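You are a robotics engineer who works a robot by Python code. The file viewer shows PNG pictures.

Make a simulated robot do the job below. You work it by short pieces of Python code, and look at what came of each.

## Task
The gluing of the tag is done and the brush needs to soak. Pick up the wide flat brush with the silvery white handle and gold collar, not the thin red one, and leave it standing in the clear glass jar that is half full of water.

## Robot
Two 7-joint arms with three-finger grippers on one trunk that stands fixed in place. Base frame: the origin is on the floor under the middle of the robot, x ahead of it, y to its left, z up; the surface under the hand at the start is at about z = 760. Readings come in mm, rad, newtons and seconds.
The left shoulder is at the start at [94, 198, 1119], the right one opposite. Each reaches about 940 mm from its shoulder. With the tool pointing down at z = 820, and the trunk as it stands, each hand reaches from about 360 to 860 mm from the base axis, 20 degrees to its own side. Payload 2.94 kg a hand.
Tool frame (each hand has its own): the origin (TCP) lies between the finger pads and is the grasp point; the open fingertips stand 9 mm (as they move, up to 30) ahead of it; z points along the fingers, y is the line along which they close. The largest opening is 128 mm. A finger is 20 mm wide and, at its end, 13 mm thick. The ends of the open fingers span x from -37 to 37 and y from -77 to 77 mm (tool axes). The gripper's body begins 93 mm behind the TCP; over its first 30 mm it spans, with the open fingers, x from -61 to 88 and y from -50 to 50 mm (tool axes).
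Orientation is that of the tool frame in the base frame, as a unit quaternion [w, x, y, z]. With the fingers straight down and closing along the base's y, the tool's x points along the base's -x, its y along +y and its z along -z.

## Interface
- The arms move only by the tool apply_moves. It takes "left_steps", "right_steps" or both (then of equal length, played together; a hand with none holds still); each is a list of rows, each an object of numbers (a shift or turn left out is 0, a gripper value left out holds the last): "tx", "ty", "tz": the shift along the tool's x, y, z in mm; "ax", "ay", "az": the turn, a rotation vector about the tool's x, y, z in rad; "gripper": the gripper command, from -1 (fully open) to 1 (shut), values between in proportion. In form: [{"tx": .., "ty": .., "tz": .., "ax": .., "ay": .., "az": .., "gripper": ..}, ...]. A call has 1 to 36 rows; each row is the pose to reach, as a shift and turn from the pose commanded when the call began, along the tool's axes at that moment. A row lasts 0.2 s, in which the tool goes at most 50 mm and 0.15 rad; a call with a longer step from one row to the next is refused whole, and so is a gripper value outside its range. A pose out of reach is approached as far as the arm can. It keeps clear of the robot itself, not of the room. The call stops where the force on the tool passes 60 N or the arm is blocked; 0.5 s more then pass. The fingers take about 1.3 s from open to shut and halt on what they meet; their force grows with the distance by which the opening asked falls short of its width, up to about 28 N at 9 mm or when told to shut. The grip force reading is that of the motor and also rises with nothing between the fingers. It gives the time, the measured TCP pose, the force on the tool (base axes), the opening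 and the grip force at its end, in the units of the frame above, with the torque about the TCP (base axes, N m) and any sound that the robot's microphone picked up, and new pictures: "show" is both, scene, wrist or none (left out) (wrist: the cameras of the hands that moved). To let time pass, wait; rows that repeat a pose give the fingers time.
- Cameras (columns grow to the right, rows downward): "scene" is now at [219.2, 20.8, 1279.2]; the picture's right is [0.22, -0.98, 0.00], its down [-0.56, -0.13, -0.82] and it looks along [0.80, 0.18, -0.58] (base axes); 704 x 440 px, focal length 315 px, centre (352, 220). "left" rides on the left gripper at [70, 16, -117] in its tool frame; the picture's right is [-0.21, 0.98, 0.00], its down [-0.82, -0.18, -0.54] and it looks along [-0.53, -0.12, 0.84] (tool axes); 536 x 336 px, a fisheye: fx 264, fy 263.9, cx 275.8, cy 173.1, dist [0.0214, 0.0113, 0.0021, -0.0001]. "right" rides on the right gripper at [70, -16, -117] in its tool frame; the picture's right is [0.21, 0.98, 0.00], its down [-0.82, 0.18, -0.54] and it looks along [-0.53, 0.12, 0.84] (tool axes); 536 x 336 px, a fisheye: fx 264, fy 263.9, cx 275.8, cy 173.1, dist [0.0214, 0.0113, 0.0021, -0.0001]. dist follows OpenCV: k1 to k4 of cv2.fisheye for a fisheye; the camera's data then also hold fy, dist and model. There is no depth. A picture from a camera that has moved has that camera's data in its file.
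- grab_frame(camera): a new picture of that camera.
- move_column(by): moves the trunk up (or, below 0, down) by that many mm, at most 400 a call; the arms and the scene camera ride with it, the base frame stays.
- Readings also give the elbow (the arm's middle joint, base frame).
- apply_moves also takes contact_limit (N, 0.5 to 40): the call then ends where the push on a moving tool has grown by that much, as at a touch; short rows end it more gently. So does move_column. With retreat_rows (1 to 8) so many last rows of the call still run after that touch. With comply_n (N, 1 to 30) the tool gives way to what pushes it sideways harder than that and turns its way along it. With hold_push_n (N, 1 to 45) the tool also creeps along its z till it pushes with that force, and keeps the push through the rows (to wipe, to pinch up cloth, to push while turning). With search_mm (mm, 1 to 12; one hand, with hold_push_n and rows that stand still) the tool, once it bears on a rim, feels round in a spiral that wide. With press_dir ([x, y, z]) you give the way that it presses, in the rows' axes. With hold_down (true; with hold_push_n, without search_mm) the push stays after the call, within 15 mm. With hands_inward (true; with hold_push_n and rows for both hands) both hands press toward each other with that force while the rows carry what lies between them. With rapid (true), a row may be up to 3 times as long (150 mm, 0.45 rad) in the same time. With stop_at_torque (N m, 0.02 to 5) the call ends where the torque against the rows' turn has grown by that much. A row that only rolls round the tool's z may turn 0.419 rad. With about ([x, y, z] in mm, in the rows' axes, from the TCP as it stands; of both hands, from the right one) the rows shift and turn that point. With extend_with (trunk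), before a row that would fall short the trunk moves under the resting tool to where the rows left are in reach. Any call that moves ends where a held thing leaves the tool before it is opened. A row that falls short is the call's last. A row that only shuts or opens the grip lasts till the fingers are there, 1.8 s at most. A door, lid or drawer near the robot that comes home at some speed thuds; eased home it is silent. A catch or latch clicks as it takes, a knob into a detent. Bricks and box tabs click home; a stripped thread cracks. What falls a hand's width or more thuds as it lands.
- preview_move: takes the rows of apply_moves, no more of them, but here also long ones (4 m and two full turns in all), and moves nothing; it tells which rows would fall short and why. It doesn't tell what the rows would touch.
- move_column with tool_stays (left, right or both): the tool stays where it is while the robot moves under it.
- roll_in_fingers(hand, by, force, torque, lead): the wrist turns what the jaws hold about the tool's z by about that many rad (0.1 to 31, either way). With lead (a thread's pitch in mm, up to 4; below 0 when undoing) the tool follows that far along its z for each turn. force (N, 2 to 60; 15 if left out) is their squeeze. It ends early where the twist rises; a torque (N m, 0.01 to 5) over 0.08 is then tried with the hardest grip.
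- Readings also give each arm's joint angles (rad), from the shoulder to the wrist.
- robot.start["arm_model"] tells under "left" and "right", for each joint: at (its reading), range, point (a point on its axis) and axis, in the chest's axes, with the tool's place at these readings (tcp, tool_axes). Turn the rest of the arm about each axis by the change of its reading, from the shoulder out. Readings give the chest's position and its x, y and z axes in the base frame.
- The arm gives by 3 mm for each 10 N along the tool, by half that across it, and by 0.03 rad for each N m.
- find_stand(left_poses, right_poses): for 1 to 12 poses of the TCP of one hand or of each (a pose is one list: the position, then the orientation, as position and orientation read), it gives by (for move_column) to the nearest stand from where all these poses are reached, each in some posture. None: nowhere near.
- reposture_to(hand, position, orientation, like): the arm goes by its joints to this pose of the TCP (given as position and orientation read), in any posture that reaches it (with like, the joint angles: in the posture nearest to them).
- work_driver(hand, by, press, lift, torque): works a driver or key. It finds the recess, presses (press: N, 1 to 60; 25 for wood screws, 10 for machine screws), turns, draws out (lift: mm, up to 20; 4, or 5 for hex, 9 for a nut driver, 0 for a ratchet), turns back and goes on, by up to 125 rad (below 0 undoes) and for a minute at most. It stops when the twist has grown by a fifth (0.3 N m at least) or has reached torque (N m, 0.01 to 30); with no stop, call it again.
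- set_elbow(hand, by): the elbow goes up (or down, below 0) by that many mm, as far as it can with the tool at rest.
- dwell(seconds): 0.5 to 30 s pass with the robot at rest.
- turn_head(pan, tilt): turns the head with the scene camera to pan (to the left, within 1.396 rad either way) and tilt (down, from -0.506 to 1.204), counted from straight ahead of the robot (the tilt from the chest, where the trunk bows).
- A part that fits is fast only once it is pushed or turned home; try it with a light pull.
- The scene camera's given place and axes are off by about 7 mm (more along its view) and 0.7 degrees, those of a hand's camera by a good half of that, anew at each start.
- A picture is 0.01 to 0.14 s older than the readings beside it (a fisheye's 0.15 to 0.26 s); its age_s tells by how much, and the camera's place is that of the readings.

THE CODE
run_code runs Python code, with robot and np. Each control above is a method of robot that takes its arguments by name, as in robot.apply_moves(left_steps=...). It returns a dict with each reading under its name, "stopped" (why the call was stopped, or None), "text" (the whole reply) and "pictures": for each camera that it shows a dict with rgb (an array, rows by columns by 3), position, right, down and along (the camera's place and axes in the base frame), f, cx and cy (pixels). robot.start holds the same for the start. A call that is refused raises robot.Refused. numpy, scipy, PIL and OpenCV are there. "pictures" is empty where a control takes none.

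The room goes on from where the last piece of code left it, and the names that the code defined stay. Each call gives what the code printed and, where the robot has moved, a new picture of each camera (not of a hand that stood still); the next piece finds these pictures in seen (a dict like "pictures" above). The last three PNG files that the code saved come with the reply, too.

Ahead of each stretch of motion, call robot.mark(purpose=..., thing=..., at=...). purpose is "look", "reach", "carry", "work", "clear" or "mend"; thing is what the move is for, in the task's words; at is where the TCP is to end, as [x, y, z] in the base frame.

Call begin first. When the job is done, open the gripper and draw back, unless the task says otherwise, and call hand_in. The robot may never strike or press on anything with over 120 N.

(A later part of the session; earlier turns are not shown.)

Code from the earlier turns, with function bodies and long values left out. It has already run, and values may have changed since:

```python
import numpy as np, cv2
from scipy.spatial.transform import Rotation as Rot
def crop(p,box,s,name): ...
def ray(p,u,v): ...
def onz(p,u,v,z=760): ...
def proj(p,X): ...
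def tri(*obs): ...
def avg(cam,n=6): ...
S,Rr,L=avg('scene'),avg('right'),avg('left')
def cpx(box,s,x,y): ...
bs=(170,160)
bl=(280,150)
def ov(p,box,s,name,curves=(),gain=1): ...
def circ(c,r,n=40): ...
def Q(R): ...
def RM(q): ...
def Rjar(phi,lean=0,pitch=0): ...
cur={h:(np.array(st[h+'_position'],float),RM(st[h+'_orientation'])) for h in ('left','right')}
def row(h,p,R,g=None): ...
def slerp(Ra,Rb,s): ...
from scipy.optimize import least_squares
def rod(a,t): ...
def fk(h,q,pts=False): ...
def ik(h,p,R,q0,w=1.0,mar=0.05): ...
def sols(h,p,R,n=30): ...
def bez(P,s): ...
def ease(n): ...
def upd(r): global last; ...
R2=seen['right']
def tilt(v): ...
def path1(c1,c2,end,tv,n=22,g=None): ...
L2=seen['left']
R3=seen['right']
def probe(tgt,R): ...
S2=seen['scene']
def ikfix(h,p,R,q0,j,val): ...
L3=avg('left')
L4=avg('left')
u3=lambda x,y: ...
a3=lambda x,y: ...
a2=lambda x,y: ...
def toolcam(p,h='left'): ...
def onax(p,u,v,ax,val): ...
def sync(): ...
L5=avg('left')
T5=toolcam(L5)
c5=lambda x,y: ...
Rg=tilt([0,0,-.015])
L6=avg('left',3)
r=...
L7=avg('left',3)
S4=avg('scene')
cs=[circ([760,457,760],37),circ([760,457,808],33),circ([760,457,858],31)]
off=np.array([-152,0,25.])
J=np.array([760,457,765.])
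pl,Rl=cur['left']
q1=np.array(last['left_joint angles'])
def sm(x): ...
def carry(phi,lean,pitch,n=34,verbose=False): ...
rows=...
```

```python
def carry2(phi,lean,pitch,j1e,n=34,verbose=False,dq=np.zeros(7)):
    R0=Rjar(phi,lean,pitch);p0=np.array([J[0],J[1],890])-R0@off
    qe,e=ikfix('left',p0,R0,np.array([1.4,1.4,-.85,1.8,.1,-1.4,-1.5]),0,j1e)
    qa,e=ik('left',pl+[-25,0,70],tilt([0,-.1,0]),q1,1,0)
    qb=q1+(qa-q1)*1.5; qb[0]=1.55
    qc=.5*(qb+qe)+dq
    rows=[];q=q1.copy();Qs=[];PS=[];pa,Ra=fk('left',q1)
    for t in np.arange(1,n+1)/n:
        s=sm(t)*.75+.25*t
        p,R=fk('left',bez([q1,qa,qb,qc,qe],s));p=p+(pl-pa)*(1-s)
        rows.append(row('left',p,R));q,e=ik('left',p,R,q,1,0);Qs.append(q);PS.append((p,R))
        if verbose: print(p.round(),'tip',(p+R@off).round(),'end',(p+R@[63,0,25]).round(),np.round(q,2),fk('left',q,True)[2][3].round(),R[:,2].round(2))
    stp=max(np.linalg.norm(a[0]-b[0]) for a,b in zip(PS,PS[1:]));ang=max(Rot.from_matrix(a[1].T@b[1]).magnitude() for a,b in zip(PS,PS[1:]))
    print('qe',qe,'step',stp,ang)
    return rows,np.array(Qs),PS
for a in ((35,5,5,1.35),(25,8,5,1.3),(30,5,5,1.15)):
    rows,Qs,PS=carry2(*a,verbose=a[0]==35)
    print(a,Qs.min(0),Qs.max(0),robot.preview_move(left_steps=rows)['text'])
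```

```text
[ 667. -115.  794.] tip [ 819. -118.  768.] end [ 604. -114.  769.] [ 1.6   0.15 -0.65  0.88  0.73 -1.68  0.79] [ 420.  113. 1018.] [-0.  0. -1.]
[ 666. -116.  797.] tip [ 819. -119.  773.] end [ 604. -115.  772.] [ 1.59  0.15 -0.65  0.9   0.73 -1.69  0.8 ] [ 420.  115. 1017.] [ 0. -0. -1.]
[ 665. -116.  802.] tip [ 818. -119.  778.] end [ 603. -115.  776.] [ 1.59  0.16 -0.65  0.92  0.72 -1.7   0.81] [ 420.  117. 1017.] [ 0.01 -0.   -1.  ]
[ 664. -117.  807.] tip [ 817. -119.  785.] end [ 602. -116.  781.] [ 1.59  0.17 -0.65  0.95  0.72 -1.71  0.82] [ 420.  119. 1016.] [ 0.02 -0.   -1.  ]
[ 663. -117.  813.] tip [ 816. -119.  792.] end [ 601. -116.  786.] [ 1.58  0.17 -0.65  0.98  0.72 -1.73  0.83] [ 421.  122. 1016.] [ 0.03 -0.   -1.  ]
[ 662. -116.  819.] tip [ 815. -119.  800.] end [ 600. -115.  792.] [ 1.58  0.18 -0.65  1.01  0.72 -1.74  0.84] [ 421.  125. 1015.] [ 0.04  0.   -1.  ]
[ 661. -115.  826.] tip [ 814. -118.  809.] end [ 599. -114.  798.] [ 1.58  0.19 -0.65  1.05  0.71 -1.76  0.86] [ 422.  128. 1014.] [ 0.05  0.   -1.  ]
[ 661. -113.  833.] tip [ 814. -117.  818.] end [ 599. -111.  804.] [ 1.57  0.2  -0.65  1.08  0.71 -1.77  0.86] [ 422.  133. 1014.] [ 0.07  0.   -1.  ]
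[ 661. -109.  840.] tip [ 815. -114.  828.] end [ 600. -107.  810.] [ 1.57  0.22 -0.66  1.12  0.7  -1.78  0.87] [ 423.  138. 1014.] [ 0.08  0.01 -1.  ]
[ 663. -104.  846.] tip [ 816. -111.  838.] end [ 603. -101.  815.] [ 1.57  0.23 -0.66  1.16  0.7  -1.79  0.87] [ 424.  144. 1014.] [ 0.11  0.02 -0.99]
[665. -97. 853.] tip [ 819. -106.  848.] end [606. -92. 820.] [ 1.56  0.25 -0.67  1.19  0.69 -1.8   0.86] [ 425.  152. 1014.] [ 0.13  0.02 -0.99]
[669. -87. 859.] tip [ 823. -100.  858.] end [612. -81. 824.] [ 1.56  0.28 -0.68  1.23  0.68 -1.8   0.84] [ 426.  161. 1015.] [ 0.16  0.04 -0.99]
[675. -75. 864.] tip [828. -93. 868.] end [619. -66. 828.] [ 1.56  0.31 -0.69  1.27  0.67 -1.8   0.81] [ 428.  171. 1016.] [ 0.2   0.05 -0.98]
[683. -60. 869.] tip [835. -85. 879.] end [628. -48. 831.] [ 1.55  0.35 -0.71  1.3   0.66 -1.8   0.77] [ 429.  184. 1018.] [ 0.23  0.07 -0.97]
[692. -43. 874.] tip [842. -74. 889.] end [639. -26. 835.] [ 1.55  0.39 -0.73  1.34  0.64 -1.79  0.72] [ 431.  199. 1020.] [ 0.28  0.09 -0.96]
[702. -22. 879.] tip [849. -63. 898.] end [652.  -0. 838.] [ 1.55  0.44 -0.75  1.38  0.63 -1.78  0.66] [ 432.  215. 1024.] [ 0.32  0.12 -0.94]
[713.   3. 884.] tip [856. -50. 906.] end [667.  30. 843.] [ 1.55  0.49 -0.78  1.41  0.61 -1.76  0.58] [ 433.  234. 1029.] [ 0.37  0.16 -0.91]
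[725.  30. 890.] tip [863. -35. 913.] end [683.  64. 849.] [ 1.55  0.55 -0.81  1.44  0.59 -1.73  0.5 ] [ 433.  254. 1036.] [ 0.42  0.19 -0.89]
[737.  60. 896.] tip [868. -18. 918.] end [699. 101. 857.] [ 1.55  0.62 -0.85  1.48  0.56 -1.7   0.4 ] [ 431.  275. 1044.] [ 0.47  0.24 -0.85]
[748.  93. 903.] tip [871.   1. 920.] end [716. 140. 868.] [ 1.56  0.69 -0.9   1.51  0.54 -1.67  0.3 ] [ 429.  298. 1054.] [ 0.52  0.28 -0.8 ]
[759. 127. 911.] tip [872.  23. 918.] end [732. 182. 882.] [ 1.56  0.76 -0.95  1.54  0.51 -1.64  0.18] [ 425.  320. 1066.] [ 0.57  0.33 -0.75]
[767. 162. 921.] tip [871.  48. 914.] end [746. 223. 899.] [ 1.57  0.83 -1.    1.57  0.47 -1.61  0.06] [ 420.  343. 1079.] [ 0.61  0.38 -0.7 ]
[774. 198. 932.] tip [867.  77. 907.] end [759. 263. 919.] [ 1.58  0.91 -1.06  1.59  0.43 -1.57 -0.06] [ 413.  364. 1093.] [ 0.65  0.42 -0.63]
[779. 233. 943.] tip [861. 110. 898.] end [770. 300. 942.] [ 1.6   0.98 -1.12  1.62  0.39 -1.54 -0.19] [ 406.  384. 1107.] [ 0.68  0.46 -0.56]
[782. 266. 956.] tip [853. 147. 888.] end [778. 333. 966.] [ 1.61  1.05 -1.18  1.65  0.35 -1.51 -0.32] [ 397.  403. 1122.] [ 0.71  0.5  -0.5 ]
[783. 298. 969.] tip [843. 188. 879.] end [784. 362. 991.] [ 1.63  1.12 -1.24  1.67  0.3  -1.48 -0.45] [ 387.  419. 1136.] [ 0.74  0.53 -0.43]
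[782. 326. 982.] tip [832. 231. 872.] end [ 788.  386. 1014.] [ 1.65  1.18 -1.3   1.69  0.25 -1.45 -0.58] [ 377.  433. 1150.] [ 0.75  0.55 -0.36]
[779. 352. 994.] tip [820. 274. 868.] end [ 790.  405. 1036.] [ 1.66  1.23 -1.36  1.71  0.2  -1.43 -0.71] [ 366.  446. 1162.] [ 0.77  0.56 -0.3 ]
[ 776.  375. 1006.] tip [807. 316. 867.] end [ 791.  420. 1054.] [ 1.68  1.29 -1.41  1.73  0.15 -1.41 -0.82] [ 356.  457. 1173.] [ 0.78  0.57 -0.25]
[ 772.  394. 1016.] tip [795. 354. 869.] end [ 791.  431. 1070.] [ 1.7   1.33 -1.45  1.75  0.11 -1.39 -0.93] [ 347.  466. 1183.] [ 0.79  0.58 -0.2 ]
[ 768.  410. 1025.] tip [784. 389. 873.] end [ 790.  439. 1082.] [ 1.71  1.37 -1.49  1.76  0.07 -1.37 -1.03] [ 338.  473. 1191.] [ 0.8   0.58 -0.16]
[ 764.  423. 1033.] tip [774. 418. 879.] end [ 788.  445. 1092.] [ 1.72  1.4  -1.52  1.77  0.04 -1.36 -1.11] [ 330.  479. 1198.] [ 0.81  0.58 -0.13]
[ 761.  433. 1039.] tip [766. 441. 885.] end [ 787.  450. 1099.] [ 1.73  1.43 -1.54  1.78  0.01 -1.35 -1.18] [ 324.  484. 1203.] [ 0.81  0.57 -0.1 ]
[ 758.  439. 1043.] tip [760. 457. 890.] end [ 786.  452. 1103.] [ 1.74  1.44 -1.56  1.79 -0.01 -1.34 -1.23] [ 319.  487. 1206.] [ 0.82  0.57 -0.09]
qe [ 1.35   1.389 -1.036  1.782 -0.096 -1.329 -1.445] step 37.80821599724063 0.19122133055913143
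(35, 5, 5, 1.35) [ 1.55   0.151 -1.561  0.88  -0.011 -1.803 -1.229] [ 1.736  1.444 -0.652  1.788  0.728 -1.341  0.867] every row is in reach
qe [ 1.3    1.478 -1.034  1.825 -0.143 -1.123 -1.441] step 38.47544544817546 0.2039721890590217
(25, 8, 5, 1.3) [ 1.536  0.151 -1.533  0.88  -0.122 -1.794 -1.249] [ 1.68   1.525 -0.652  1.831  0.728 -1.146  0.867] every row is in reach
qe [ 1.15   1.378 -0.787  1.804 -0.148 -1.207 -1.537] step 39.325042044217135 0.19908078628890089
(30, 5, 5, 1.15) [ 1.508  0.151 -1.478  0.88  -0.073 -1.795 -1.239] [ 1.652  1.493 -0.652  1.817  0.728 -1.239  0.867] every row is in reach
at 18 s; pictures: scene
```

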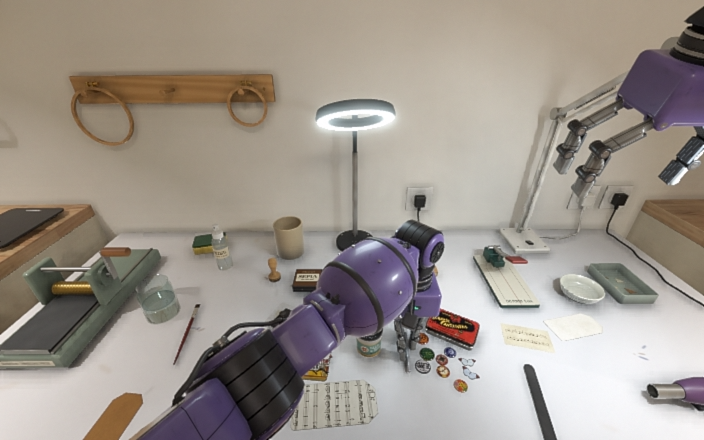

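```python
print('bottle',onz(S4,224,266,760),'cup',onz(S4,290,253,760),'stamp',onz(S4,275,278,760))
J=np.array([762,457,765.])
def carry3(phi,lean,pitch,j1e,n=36,verbose=False):
    R0=Rjar(phi,lean,pitch);p0=np.array([J[0],J[1],888])-R0@off
    qe,e=ikfix('left',p0,R0,np.array([1.4,1.4,-.85,1.8,.1,-1.4,-1.5]),0,j1e)
    qa,e=ik('left',pl+[-25,0,75],tilt([0,-.12,0]),q1,1,0)
    qb=q1+(qa-q1)*1.6; qb[0]=1.55
    qc=.5*(qb+qe);pa,Ra=fk('left',q1)
    def pose(s):
        p,R=fk('left',bez([q1,qa,qb,qc,qe],s))
        b=np.sin(np.pi*s); return p+(pl-pa)*(1-s)+np.array([-45*b*b,0,26*np.sin(np.pi/2*b)]),R
    ss=np.linspace(0,1,200);PP=[pose(s) for s in ss]
    d=np.array([max(np.linalg.norm(a[0]-b[0])/(16+24*sm(s/.5)),Rot.from_matrix(a[1].T@b[1]).magnitude()/.135) for a,b,s in zip(PP,PP[1:],ss)]);c=np.r_[0,np.cumsum(d)]
    v=np.minimum(1,np.minimum((np.arange(n)+1)/5,(n-np.arange(n))/6));u=np.cumsum(v)/v.sum()
    rows=[];q=q1.copy();Qs=[];PS=[(pl,Rl)]
    for s in np.interp(u*c[-1],c,ss):
        p,R=pose(s);rows.append(row('left',p,R));q,e=ik('left',p,R,q,1,0);Qs.append(q);PS.append((p,R))
        if verbose: print(p.round(),'tip',(p+R@off).round(),'end',(p+R@[63,0,25]).round(),np.round(q,2),fk('left',q,True)[2][3].round())
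    print('step',max(np.linalg.norm(a[0]-b[0]) for a,b in zip(PS,PS[1:])),max(Rot.from_matrix(a[1].T@b[1]).magnitude() for a,b in zip(PS,PS[1:])),
      max(np.linalg.norm([a[k]-b[k] for k in('ax','ay','az')]) for a,b in zip(rows,rows[1:])))
    return rows,np.array(Qs),PS
for a in ((30,6,4,1.0),(30,6,4,1.15)):
    rows,Qs,PS=carry3(*a,verbose=a[3]==1.15)
    print(a,Qs.min(0),Qs.max(0),robot.preview_move(left_steps=rows)['text'])
    print(robot.preview_move(left_steps=rows[1:]+[row('left',PS[-1][0]+[0,0,25],PS[-1][1])])['text'])
```

```text
bottle [953.743 378.826 760.   ] cup [1019.069  194.195  760.   ] stamp [899.465 216.155 760.   ]
step 34.2726342835682 0.12030894311000274 0.13499685939818143
(30, 6, 4, 1.0) [ 1.469  0.151 -1.449  0.878 -0.101 -1.907 -1.255] [ 1.621  1.477 -0.644  1.811  0.728 -1.255  0.923] every row is in reach
every row is in reach
[ 668. -115.  794.] tip [ 819. -118.  768.] end [ 604. -114.  769.] [ 1.6   0.15 -0.65  0.88  0.73 -1.68  0.79] [ 420.  113. 1018.]
[ 667. -116.  799.] tip [ 819. -119.  775.] end [ 604. -115.  774.] [ 1.59  0.16 -0.65  0.9   0.73 -1.7   0.8 ] [ 420.  115. 1018.]
[ 665. -116.  808.] tip [ 817. -119.  785.] end [ 602. -115.  782.] [ 1.59  0.16 -0.65  0.94  0.73 -1.71  0.81] [ 421.  118. 1018.]
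[ 662. -117.  819.] tip [ 815. -120.  798.] end [ 600. -116.  793.] [ 1.59  0.18 -0.65  0.99  0.72 -1.74  0.84] [ 422.  122. 1017.]
[ 657. -117.  834.] tip [ 810. -120.  816.] end [ 596. -115.  807.] [ 1.58  0.19 -0.65  1.07  0.72 -1.78  0.87] [ 422.  129. 1016.]
[ 652. -114.  851.] tip [ 805. -118.  837.] end [ 590. -113.  821.] [ 1.57  0.21 -0.64  1.15  0.72 -1.82  0.9 ] [ 423.  137. 1014.]
[ 645. -108.  869.] tip [ 798. -113.  860.] end [ 585. -105.  837.] [ 1.56  0.24 -0.65  1.26  0.71 -1.86  0.92] [ 423.  149. 1011.]
[640. -92. 886.] tip [ 793. -103.  887.] end [582. -86. 851.] [ 1.54  0.29 -0.66  1.39  0.69 -1.9   0.93] [ 424.  169. 1008.]
[642. -65. 899.] tip [794. -86. 910.] end [587. -55. 860.] [ 1.52  0.37 -0.68  1.51  0.68 -1.92  0.88] [ 425.  196. 1008.]
[651. -34. 906.] tip [800. -68. 927.] end [600. -18. 864.] [ 1.51  0.45 -0.71  1.59  0.66 -1.91  0.8 ] [ 425.  224. 1012.]
[663.  -3. 911.] tip [807. -50. 938.] end [617.  20. 868.] [ 1.5   0.52 -0.74  1.64  0.64 -1.88  0.71] [ 425.  252. 1018.]
[676.  27. 915.] tip [815. -33. 945.] end [634.  57. 872.] [ 1.5   0.6  -0.77  1.68  0.62 -1.85  0.62] [ 423.  277. 1027.]
[689.  57. 920.] tip [822. -17. 949.] end [652.  94. 877.] [ 1.5   0.67 -0.8   1.71  0.6  -1.81  0.52] [ 421.  300. 1036.]
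[702.  85. 924.] tip [827.   0. 951.] end [668. 129. 884.] [ 1.5   0.74 -0.83  1.72  0.57 -1.77  0.42] [ 417.  321. 1046.]
[713. 113. 928.] tip [832.  17. 950.] end [684. 162. 892.] [ 1.5   0.8  -0.87  1.74  0.55 -1.73  0.32] [ 413.  340. 1057.]
[724. 140. 933.] tip [835.  34. 948.] end [699. 194. 901.] [ 1.51  0.86 -0.9   1.75  0.52 -1.69  0.23] [ 409.  357. 1067.]
[733. 165. 938.] tip [837.  52. 943.] end [712. 224. 911.] [ 1.51  0.91 -0.94  1.75  0.5  -1.65  0.13] [ 404.  373. 1078.]
[741. 190. 944.] tip [838.  70. 938.] end [724. 252. 923.] [ 1.52  0.96 -0.97  1.76  0.47 -1.61  0.04] [ 398.  387. 1088.]
[748. 213. 950.] tip [837.  89. 931.] end [735. 278. 935.] [ 1.53  1.01 -1.01  1.76  0.44 -1.58 -0.05] [ 393.  399. 1098.]
[754. 236. 955.] tip [836. 110. 924.] end [745. 303. 948.] [ 1.54  1.06 -1.05  1.76  0.41 -1.54 -0.13] [ 387.  411. 1108.]
[759. 257. 962.] tip [835. 131. 916.] end [753. 325. 961.] [ 1.55  1.1  -1.09  1.76  0.38 -1.51 -0.22] [ 381.  421. 1117.]
[763. 277. 968.] tip [832. 153. 908.] end [761. 345. 975.] [ 1.56  1.14 -1.12  1.77  0.35 -1.48 -0.3 ] [ 376.  430. 1126.]
[766. 296. 974.] tip [828. 177. 900.] end [767. 363. 989.] [ 1.57  1.17 -1.16  1.77  0.31 -1.46 -0.39] [ 370.  439. 1134.]
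[768. 314. 981.] tip [824. 201. 892.] end [ 772.  378. 1003.] [ 1.58  1.21 -1.2   1.77  0.28 -1.43 -0.47] [ 364.  446. 1142.]
[770. 331. 987.] tip [820. 227. 886.] end [ 777.  392. 1016.] [ 1.59  1.24 -1.23  1.77  0.24 -1.41 -0.55] [ 358.  453. 1150.]
[771. 347. 994.] tip [814. 253. 880.] end [ 780.  404. 1029.] [ 1.59  1.27 -1.27  1.77  0.2  -1.38 -0.63] [ 352.  460. 1157.]
[ 771.  362. 1000.] tip [809. 280. 876.] end [ 783.  414. 1041.] [ 1.6   1.3  -1.3   1.78  0.16 -1.36 -0.71] [ 346.  466. 1164.]
[ 770.  376. 1007.] tip [802. 307. 873.] end [ 785.  423. 1053.] [ 1.61  1.33 -1.33  1.78  0.12 -1.34 -0.79] [ 340.  471. 1170.]
[ 769.  389. 1013.] tip [796. 335. 871.] end [ 787.  430. 1064.] [ 1.62  1.36 -1.37  1.79  0.08 -1.33 -0.87] [ 334.  477. 1176.]
[ 767.  401. 1019.] tip [789. 362. 872.] end [ 788.  435. 1074.] [ 1.63  1.39 -1.4   1.79  0.05 -1.31 -0.95] [ 327.  482. 1182.]
[ 765.  412. 1026.] tip [781. 390. 874.] end [ 788.  439. 1083.] [ 1.64  1.41 -1.43  1.8   0.01 -1.29 -1.03] [ 321.  486. 1188.]
[ 763.  421. 1031.] tip [775. 413. 877.] end [ 788.  442. 1090.] [ 1.65  1.44 -1.45  1.8  -0.03 -1.28 -1.1 ] [ 316.  490. 1192.]
[ 761.  427. 1035.] tip [770. 431. 881.] end [ 787.  444. 1095.] [ 1.65  1.45 -1.47  1.8  -0.06 -1.27 -1.15] [ 312.  493. 1196.]
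[ 759.  432. 1038.] tip [766. 444. 884.] end [ 787.  444. 1098.] [ 1.66  1.47 -1.49  1.81 -0.08 -1.26 -1.19] [ 308.  495. 1198.]
[ 758.  435. 1040.] tip [763. 453. 887.] end [ 786.  445. 1100.] [ 1.66  1.47 -1.5   1.81 -0.09 -1.26 -1.22] [ 306.  496. 1200.]
[ 757.  436. 1041.] tip [762. 457. 888.] end [ 786.  445. 1101.] [ 1.66  1.48 -1.5   1.81 -0.1  -1.26 -1.24] [ 305.  497. 1201.]
step 33.65774834290211 0.12016488248590673 0.13461819559918914
(30, 6, 4, 1.15) [ 1.496  0.151 -1.503  0.878 -0.096 -1.917 -1.235] [ 1.662  1.479 -0.645  1.812  0.728 -1.257  0.925] every row is in reach
every row is in reach
at 18 s; pictures: scene
```

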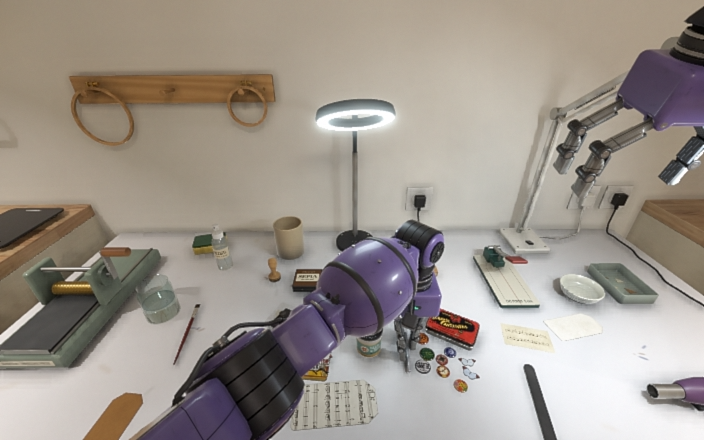

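```python
rows,Qs,PS=carry3(30,6,4,1.05)
PS=PS[1:];n=len(PS)
PS=[(p+[0,0,10*np.exp(-((i-29)/5)**2)],R) for i,(p,R) in enumerate(PS)]
rows=[row('left',p,R) for p,R in PS]
tips=np.array([p+R@off for p,R in PS]);print(tips[-12:].round());print(np.array([p for p,R in PS[5:12]]).round())
assert tips[-12:,2].min()>872
t=robot.preview_move(left_steps=rows)['text'];print(t);assert t.startswith('every')
robot.mark(purpose='carry',thing='wide flat brush to the glass jar',at=[760,420,910])
r=robot.apply_moves(left_steps=rows);upd(r);print(r['text'])
L8=avg('left');S8=avg('scene');T8=toolcam(L8)
ov(L8,(130,0,430,336),3,'a.png');ov(S8,(80,140,240,340),5,'b.png')
```

```text
step 34.2972947230086 0.12023838832554966 0.13469414922919862
[[815. 232. 883.]
 [810. 258. 879.]
 [805. 285. 877.]
 [799. 312. 876.]
 [792. 339. 877.]
 [786. 366. 878.]
 [779. 393. 881.]
 [774. 415. 884.]
 [769. 432. 887.]
 [765. 445. 889.]
 [763. 453. 890.]
 [762. 457. 890.]]
[[ 651. -114.  851.]
 [ 644. -108.  869.]
 [ 639.  -91.  886.]
 [ 641.  -64.  898.]
 [ 651.  -33.  904.]
 [ 663.   -1.  908.]
 [ 677.   30.  911.]]
every row is in reach
clock: 25.3
left_position: [758.2, 437.7, 1040.0]
left_orientation: [-0.209, 0.715, 0.151, 0.649]
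left_wrist_force: [0.9, 0.2, 0.5]
left_torque: [-0.02, 0.0, 0.01]
left_grip_width: 12.4
left_grip_force: 27.4
left_joint angles: [1.62, 1.478, -1.456, 1.808, -0.106, -1.25, -1.246]
left_elbow: [302.8, 496.1, 1194.1]
right_position: [631.9, -379.7, 1165.9]
right_orientation: [0.125, 0.001, 0.992, -0.001]
right_wrist_force: [-0.8, -1.1, -0.3]
right_torque: [-0.01, 0.0, -0.02]
right_grip_width: 128.0
right_grip_force: 0.1
right_joint angles: [1.726, 1.524, -0.679, 1.546, -1.573, 1.803, -2.676]
right_elbow: [294.2, -495.5, 1247.3]
left joints allow a turn about the tool's z of: [1.92, -6.283]
trunk travel left (down, up): [-394.0, 153.0]
chest position: [58.1, -0.8, 1186.2]
chest axes: [[0.8725, 0.0, -0.4886], [0.0, 1.0, -0.0001], [0.4886, 0.0001, 0.8725]]
head pan, tilt: [0.0, 0.522]
stops so far: 1
at 25 s; pictures: scene, left, a.png, b.png
```

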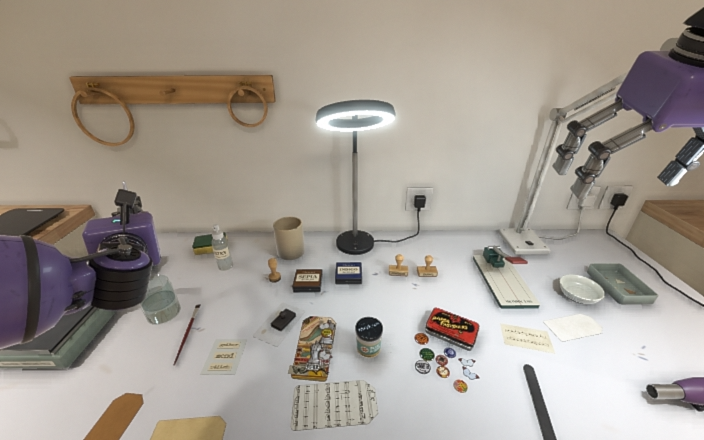

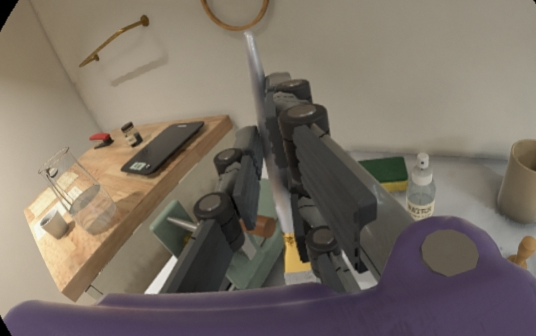

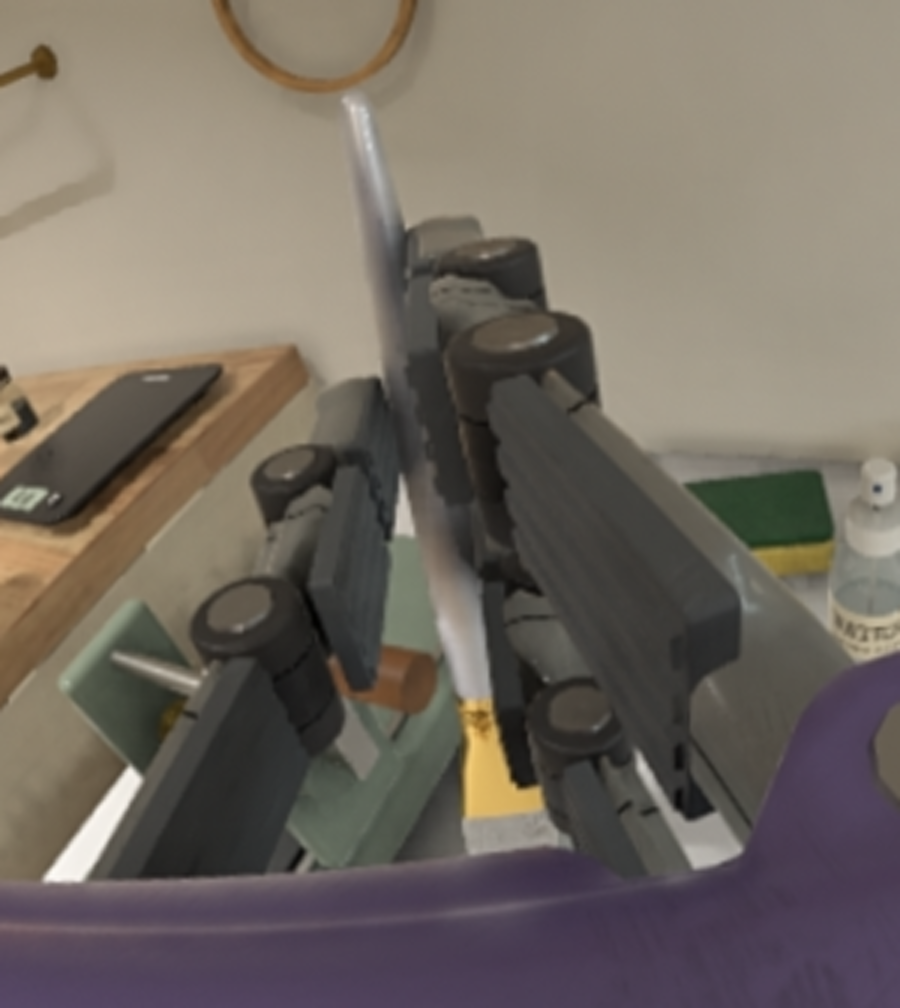

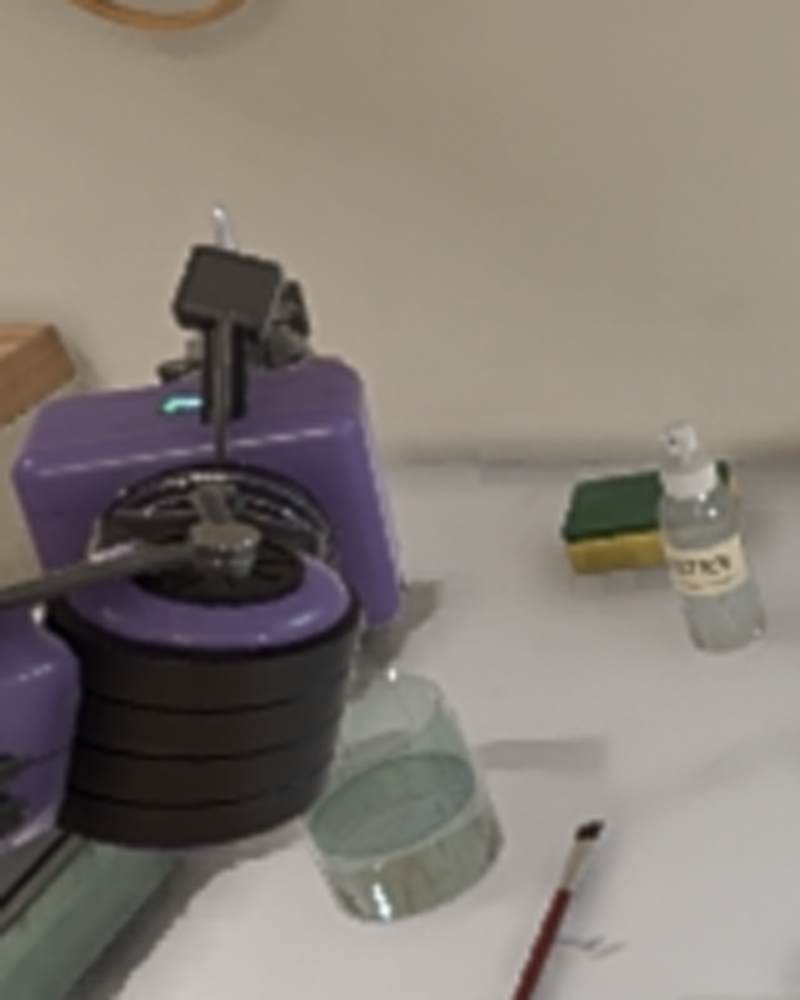

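```python
R8=avg('right')
views=dict(S=('s',S),S2=('s',S2),S8=('s',S8),Rr=('r',Rr),R2=('r',R2),R3=('r',R3),L=('l',L),L2=('l',L2),L3=('l',L3),L4=('l',L4),L5=('l',L5),L8=('l',L8),S4=('s',S4))
def projN(p,X):
    d=X-p['position'];c=np.stack([d@p['right'],d@p['down'],d@p['along']],-1)
    if p.get('model')=='fisheye':
        r=np.hypot(c[...,0],c[...,1]);th=np.arctan2(r,c[...,2]);k=p['dist'];td=th*(1+k[0]*th**2+k[1]*th**4+k[2]*th**6+k[3]*th**8)
        return np.stack([p['cx']+p['f']*td*c[...,0]/r,p['cy']+p['fy']*td*c[...,1]/r],-1)
    return np.stack([p['cx']+p['f']*c[...,0]/c[...,2],p['cy']+p['f']*c[...,1]/c[...,2]],-1)
ZT=759.5
def rect(p,c,h):
    g=np.arange(-h,h+1.);X=np.stack(np.broadcast_arrays(c[0]+g[:,None],c[1]+g[None,:],ZT),-1);uv=projN(p,X).astype(np.float32)
    return cv2.GaussianBlur(cv2.remap(p['rgb'],uv[...,0],uv[...,1],cv2.INTER_CUBIC),(0,0),1.6)
feats=[onz(S8,u,v,ZT) for u,v in ((225,357),(128,397),(207,420),(297,386),(368,385),(293,429),(340,407),(372,426),(296,375),(323,376),(322,325),(461,385),(529,339),(452,364),(176,361),(161,426))]
obs=[]
for i,f in enumerate(feats):
    T=rect(S8,f,22);o=[]
    for n,(c,p) in views.items():
        if n in('L8','S4'):continue
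        m=cv2.matchTemplate(rect(p,f,46),T,cv2.TM_CCOEFF_NORMED);a,b=np.unravel_index(m.argmax(),m.shape)
        if m.max()>.86 and 0<a<48 and 0<b<48:
            X=f+[a-24,b-24,0];obs.append((i,n,proj(p,X)));o.append((n,int(a-24),int(b-24)))
    print(f.round(),o)
ov(R8,(420,90,536,210),7,'a.png');ov(L2,(440,150,536,265),8,'b.png')
```

```text
[646. 269. 760.] [('S', 4, 0), ('S8', 0, 0), ('Rr', 4, 1), ('R2', 5, -3), ('L', -7, -6), ('L2', -4, -8), ('L3', -9, -6)]
[560. 422. 760.] [('S', 3, 2), ('S2', 0, 1), ('S8', 0, 0), ('Rr', 6, -1), ('R2', 9, -9), ('L', -5, -5), ('L2', -1, -13), ('L3', -5, -6)]
[518. 257. 760.] [('S', 3, 4), ('S8', 0, 0)]
[581. 107. 760.] [('S', 3, 0), ('S2', 0, 1), ('S8', 0, 0), ('Rr', 4, 3), ('R2', 5, 0), ('R3', 3, 2), ('L', -7, -4), ('L2', -5, -6), ('L3', -9, -2), ('L4', -6, -2)]
[583. -32. 760.] [('S', 3, -1), ('S2', 0, 0), ('S8', 0, 0), ('Rr', 3, 5), ('R2', 4, 2), ('R3', 3, 4), ('L', -7, -3), ('L2', -5, -6), ('L3', -10, -1), ('L4', -8, -1)]
[503. 102. 760.] [('S2', -12, -1), ('S8', 0, 0)]
[541.  22. 760.] [('S', 3, 0), ('S2', 0, 0), ('S8', 0, 0), ('Rr', 4, 4), ('R2', 5, 1), ('R3', 4, 3), ('L', -6, -3), ('L2', -4, -6), ('L3', -9, -2)]
[508. -35. 760.] [('S8', 1, 0)]
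[605. 112. 760.] [('S', 3, 0), ('S2', 0, 0), ('S8', 0, 0), ('Rr', 3, 2), ('R2', 4, -1), ('R3', 3, 2), ('L', -7, -4), ('L2', -5, -6), ('L3', -10, -3), ('L4', -6, -2)]
[602.  58. 760.] [('S', 3, 0), ('S2', 0, 0), ('S8', 0, 0), ('Rr', 3, 3), ('R2', 4, 0), ('R3', 3, 2), ('L2', -5, -7), ('L3', -10, -2), ('L4', -7, -2)]
[732.  70. 760.] [('S', 5, 0), ('S2', 1, 0), ('S8', 0, 0), ('Rr', -4, 5)]
[ 583. -213.  760.] [('S', 3, -1), ('S2', 0, 0), ('S8', 0, 0), ('Rr', 1, 9), ('R2', 1, 7), ('R3', 1, 8), ('L', -8, -1), ('L2', -7, -4), ('L3', -12, 1), ('L4', -11, 1)]
[ 692. -399.  760.] [('S', 4, -2), ('S2', 1, 0), ('S8', 0, 0), ('Rr', -3, 14), ('R2', -3, 11), ('R3', -4, 13), ('L', -12, 2), ('L2', -10, -2), ('L3', -17, 6), ('L4', -16, 1), ('L5', -11, 2)]
[ 629. -208.  760.] [('S', 3, -1), ('S2', 0, 0), ('S8', 0, 0), ('Rr', 0, 9), ('R2', 0, 6), ('R3', -1, 8), ('L', -9, -1), ('L2', -8, -4), ('L3', -13, 1), ('L4', -12, 0), ('L5', -10, 2)]
[637. 369. 760.] [('S', 5, 2), ('S8', 0, 0), ('Rr', 4, 2), ('R2', 4, -2), ('L', -6, -7), ('L2', -3, -8), ('L3', -7, -6)]
[508. 333. 760.] [('S', 3, 1), ('S2', 0, 0), ('S8', 1, 0), ('Rr', 7, 0), ('R2', 8, -4), ('L', -5, -5)]
at 25 s; pictures: a.png, b.png
```

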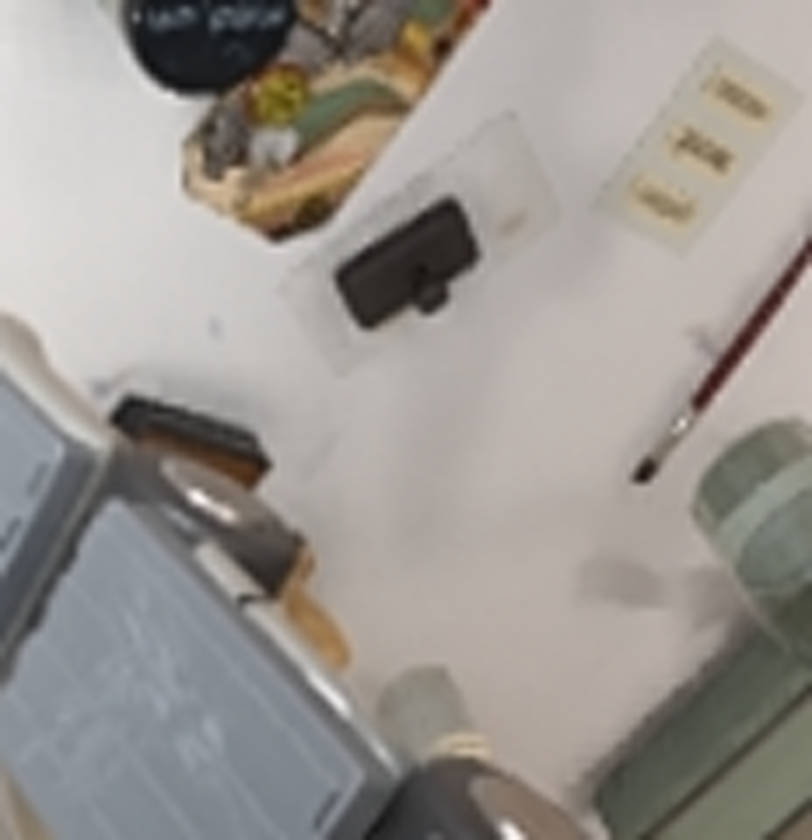

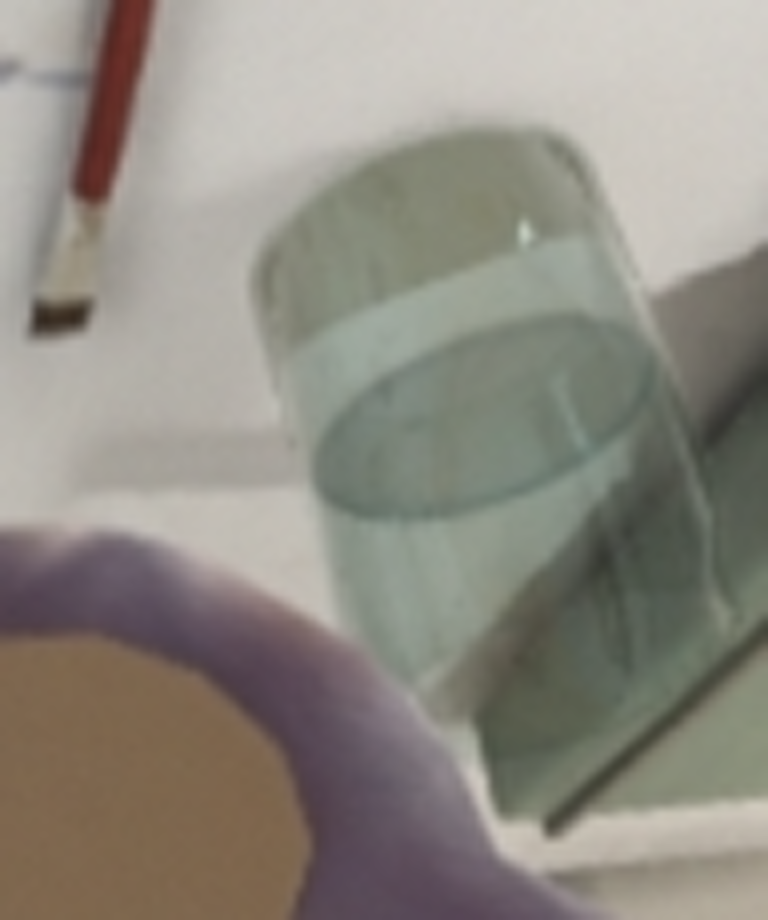

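```python
ob=[o for o in obs if o[0] not in (2,5,7,10)]
nf=len(feats)
X0=[f.copy() for f in feats]+[np.array([762,457,808.]),np.array([780,495,935.]),np.array([780,385,765.])]
W,CK,RT=nf,nf+1,nf+2
ob+=[(W,'S',cpx((195,190),14,470,542)),(W,'L',cpx((300,165),14,492,488)),(W,'Rr',cpx((450,140),14,442,487)),(W,'L2',cpx((440,150),8,486,417)),(W,'L3',cpx((440,120),7,366,353)),(W,'S4',cpx((95,240),9,572,545)),
 (CK,'S',cpx(bs,9,320,158)),(CK,'L',cpx(bl,9,778,842)),(CK,'S4',cpx((95,240),9,297,107)),(CK,'L8',cpx((130,0),3,421,682)),
 (RT,'S',cpx(bs,9,832,715)),(RT,'L',cpx(bl,9,210,462)),(RT,'L2',cpx((440,150),8,60,320)),(RT,'S4',cpx((95,240),9,922,592))]
def corr(p,e):
    A=np.c_[p['right'],p['down'],p['along']];q=dict(p);q['position']=p['position']+A@e[:3];B=A@Rot.from_rotvec(e[3:]).as_matrix()
    q['right'],q['down'],q['along']=B.T;return q
fing=[([10,-11.7,29.5],c5(232,585)),([-10,-11.7,29.5],c5(274,725)),([37,11.7,29.5],c5(387,316))]
P8,Rot8=cur['left']
def res(x):
    E=dict(s=x[:6],r=x[6:12],l=x[12:18]);X=x[18:].reshape(-1,3);V={n:corr(p,E[c]) for n,(c,p) in views.items()}
    o=[E['s']/([6]*3+[.012]*3),E['r']/([4]*3+[.008]*3),E['l']/([4]*3+[.008]*3)]
    o+=[(proj(V[n],X[i])-uv)/.7 for i,n,uv in ob]
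    o.append((X[:nf,2]-759.5)/1.5);o.append((X-np.array(X0)).ravel()/200)
    o+=[(proj(corr(T5,E['l']),P_)-uv)/1.5 for P_,uv in fing]
    return np.concatenate(o)
sol=least_squares(res,np.r_[np.zeros(18),np.ravel(X0)],loss='soft_l1',x_scale=np.r_[([1]*3+[.002]*3)*3,np.ones(3*len(X0))])
x=sol.x;E=dict(s=x[:6],r=x[6:12],l=x[12:18]);X=x[18:].reshape(-1,3);print(E,'\nwater, crank, red tip',X[nf:],np.std(sol.fun))
Tc=corr(T8,E['l'])
for n,uv in dict(end=(352,93),fer=(478,700),tipL=(470,853)).items(): print(n,onax(Tc,*cpx((130,0),3,*uv),2,26))
print('end in scene',proj(corr(S8,E['s']),P8+Rot8@[63,0,26]),cpx((80,140),5,219,205))
w=X[W];cs=[circ([w[0],w[1],760],36),circ(w,33.5),circ([w[0],w[1],859],32)]
ov(corr(S4,E['s']),(95,240,205,335),9,'a.png',cs);ov(corr(L3,E['l']),(440,120,536,265),7,'b.png',cs);ov(corr(L2,E['l']),(440,150,536,265),8,'c.png',cs)
```

```text
{'s': array([-0.874,  3.674,  9.13 , -0.003,  0.003,  0.009]), 'r': array([-2.727, -1.191, -3.625,  0.004,  0.   ,  0.003]), 'l': array([ 4.591,  1.815,  3.967, -0.008,  0.001,  0.004])} 
water, crank, red tip [[770.2   458.079 802.487]
 [793.728 499.661 927.245]
 [790.897 383.651 764.69 ]] 0.9292848790586354
end [64.13   4.813 26.   ]
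fer [-79.402  -1.739  26.   ]
tipL [-149.523  -17.389   26.   ]
end in scene [120.403 180.548] (123.4, 180.6)
at 25 s; pictures: a.png, b.png, c.png
```

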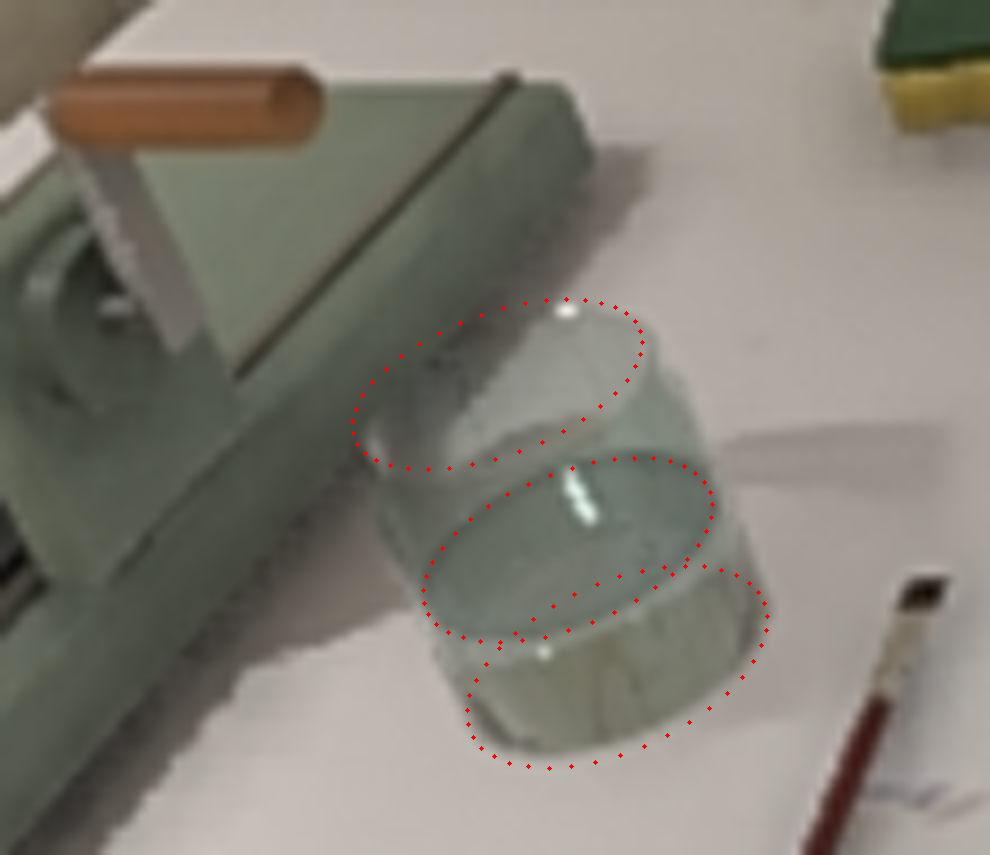

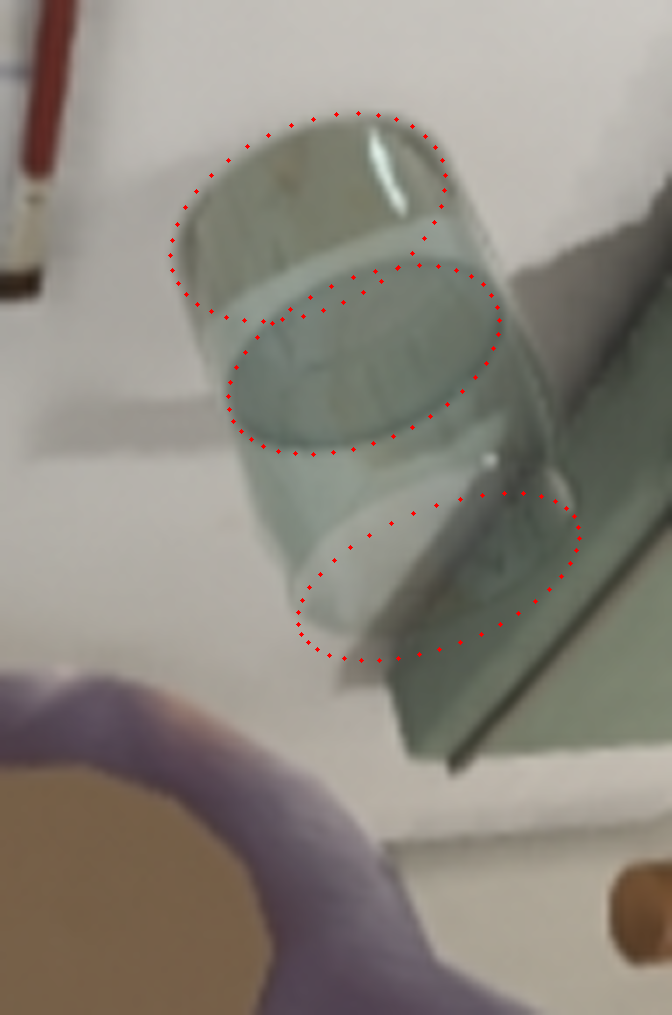

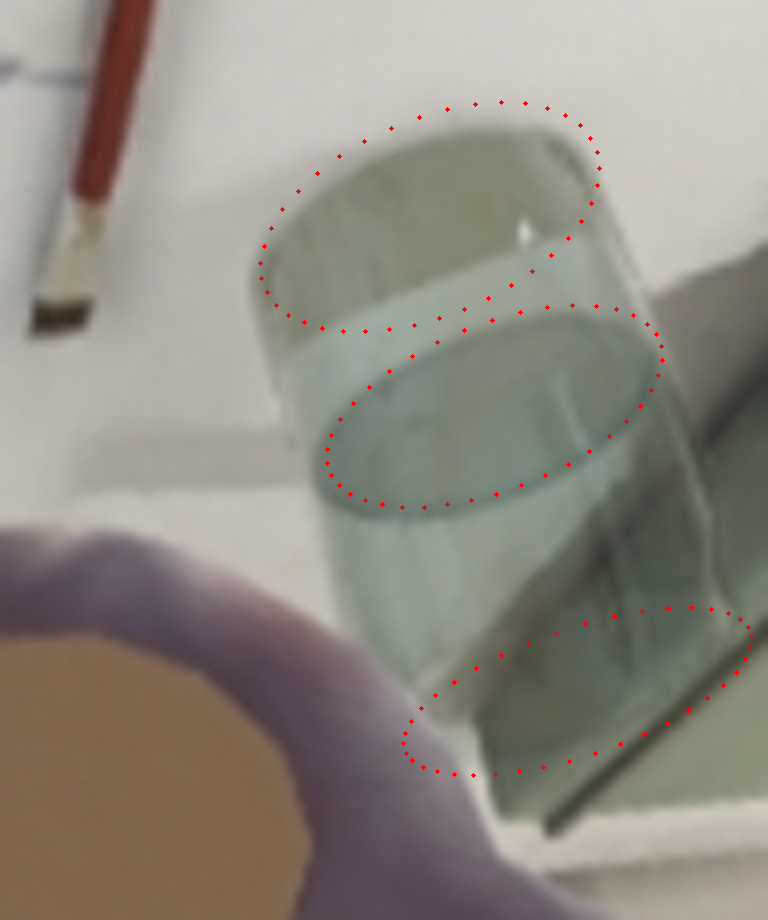

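```python
off=np.array([-150,-4.7,26.]);JC=np.array([770,458.])
ld=np.array([np.cos(np.radians(-47)),np.sin(np.radians(-47))])
def inpose(z):
    u=np.clip((855-z)/(855-775),0,1);R=Rjar(30,6+9*u,4)
    return np.r_[JC-13*u*ld,z]-R@off,R
pl,Rl=cur['left'];tip0=pl+Rl@off;print(tip0)
rows=[]
for s in ease(14):
    z=tip0[2]+(783-tip0[2])*s;p,R=inpose(z);k=1-min(1,(tip0[2]-z)/22)
    p=p+np.r_[tip0[:2]-JC,0]*k**1.5;rows.append(row('left',p,R))
t=robot.preview_move(left_steps=rows+[row('left',*inpose(760))])['text'];print(t);assert t.startswith('every')
robot.mark(purpose='carry',thing='wide flat brush into the glass jar',at=[float(v) for v in inpose(768)[0]])
r=robot.apply_moves(left_steps=rows);upd(r);print(r['text'])
L9=avg('left');S9=avg('scene');R9=avg('right')
print(cur['left'][0]+cur['left'][1]@off)
ov(L9,(200,150,400,310),5,'a.png');ov(S9,(80,220,240,380),5,'b.png');ov(R9,(486,130,536,200),12,'c.png')
```

```text
[761.767 462.967 889.844]
every row is in reach
clock: 28.6
left_position: [767.4, 423.3, 928.6]
left_orientation: [-0.257, 0.725, 0.101, 0.631]
left_wrist_force: [-0.5, -0.1, -1.0]
left_torque: [0.04, 0.02, -0.01]
left_grip_width: 12.4
left_grip_force: 27.5
left_joint angles: [1.531, 1.286, -1.552, 1.623, -0.234, -1.288, -1.22]
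left_elbow: [339.1, 468.2, 1137.0]
right_position: [631.8, -379.8, 1166.0]
right_orientation: [0.125, 0.001, 0.992, -0.001]
right_wrist_force: [0.3, 1.1, -0.7]
right_torque: [0.02, -0.02, -0.03]
right_grip_width: 128.0
right_grip_force: 0.1
right_joint angles: [1.733, 1.522, -0.677, 1.545, -1.573, 1.81, -2.676]
right_elbow: [296.7, -495.3, 1242.7]
left joints allow a turn about the tool's z of: [0.349, -6.283]
trunk travel left (down, up): [-394.0, 153.0]
chest position: [58.0, 0.8, 1184.5]
chest axes: [[0.8714, 0.0, -0.4906], [0.0, 1.0, 0.0], [0.4906, 0.0, 0.8714]]
head pan, tilt: [0.0, 0.522]
stops so far: 1
[760.13  466.967 782.866]
at 29 s; pictures: scene, left, a.png, b.png, c.png
```

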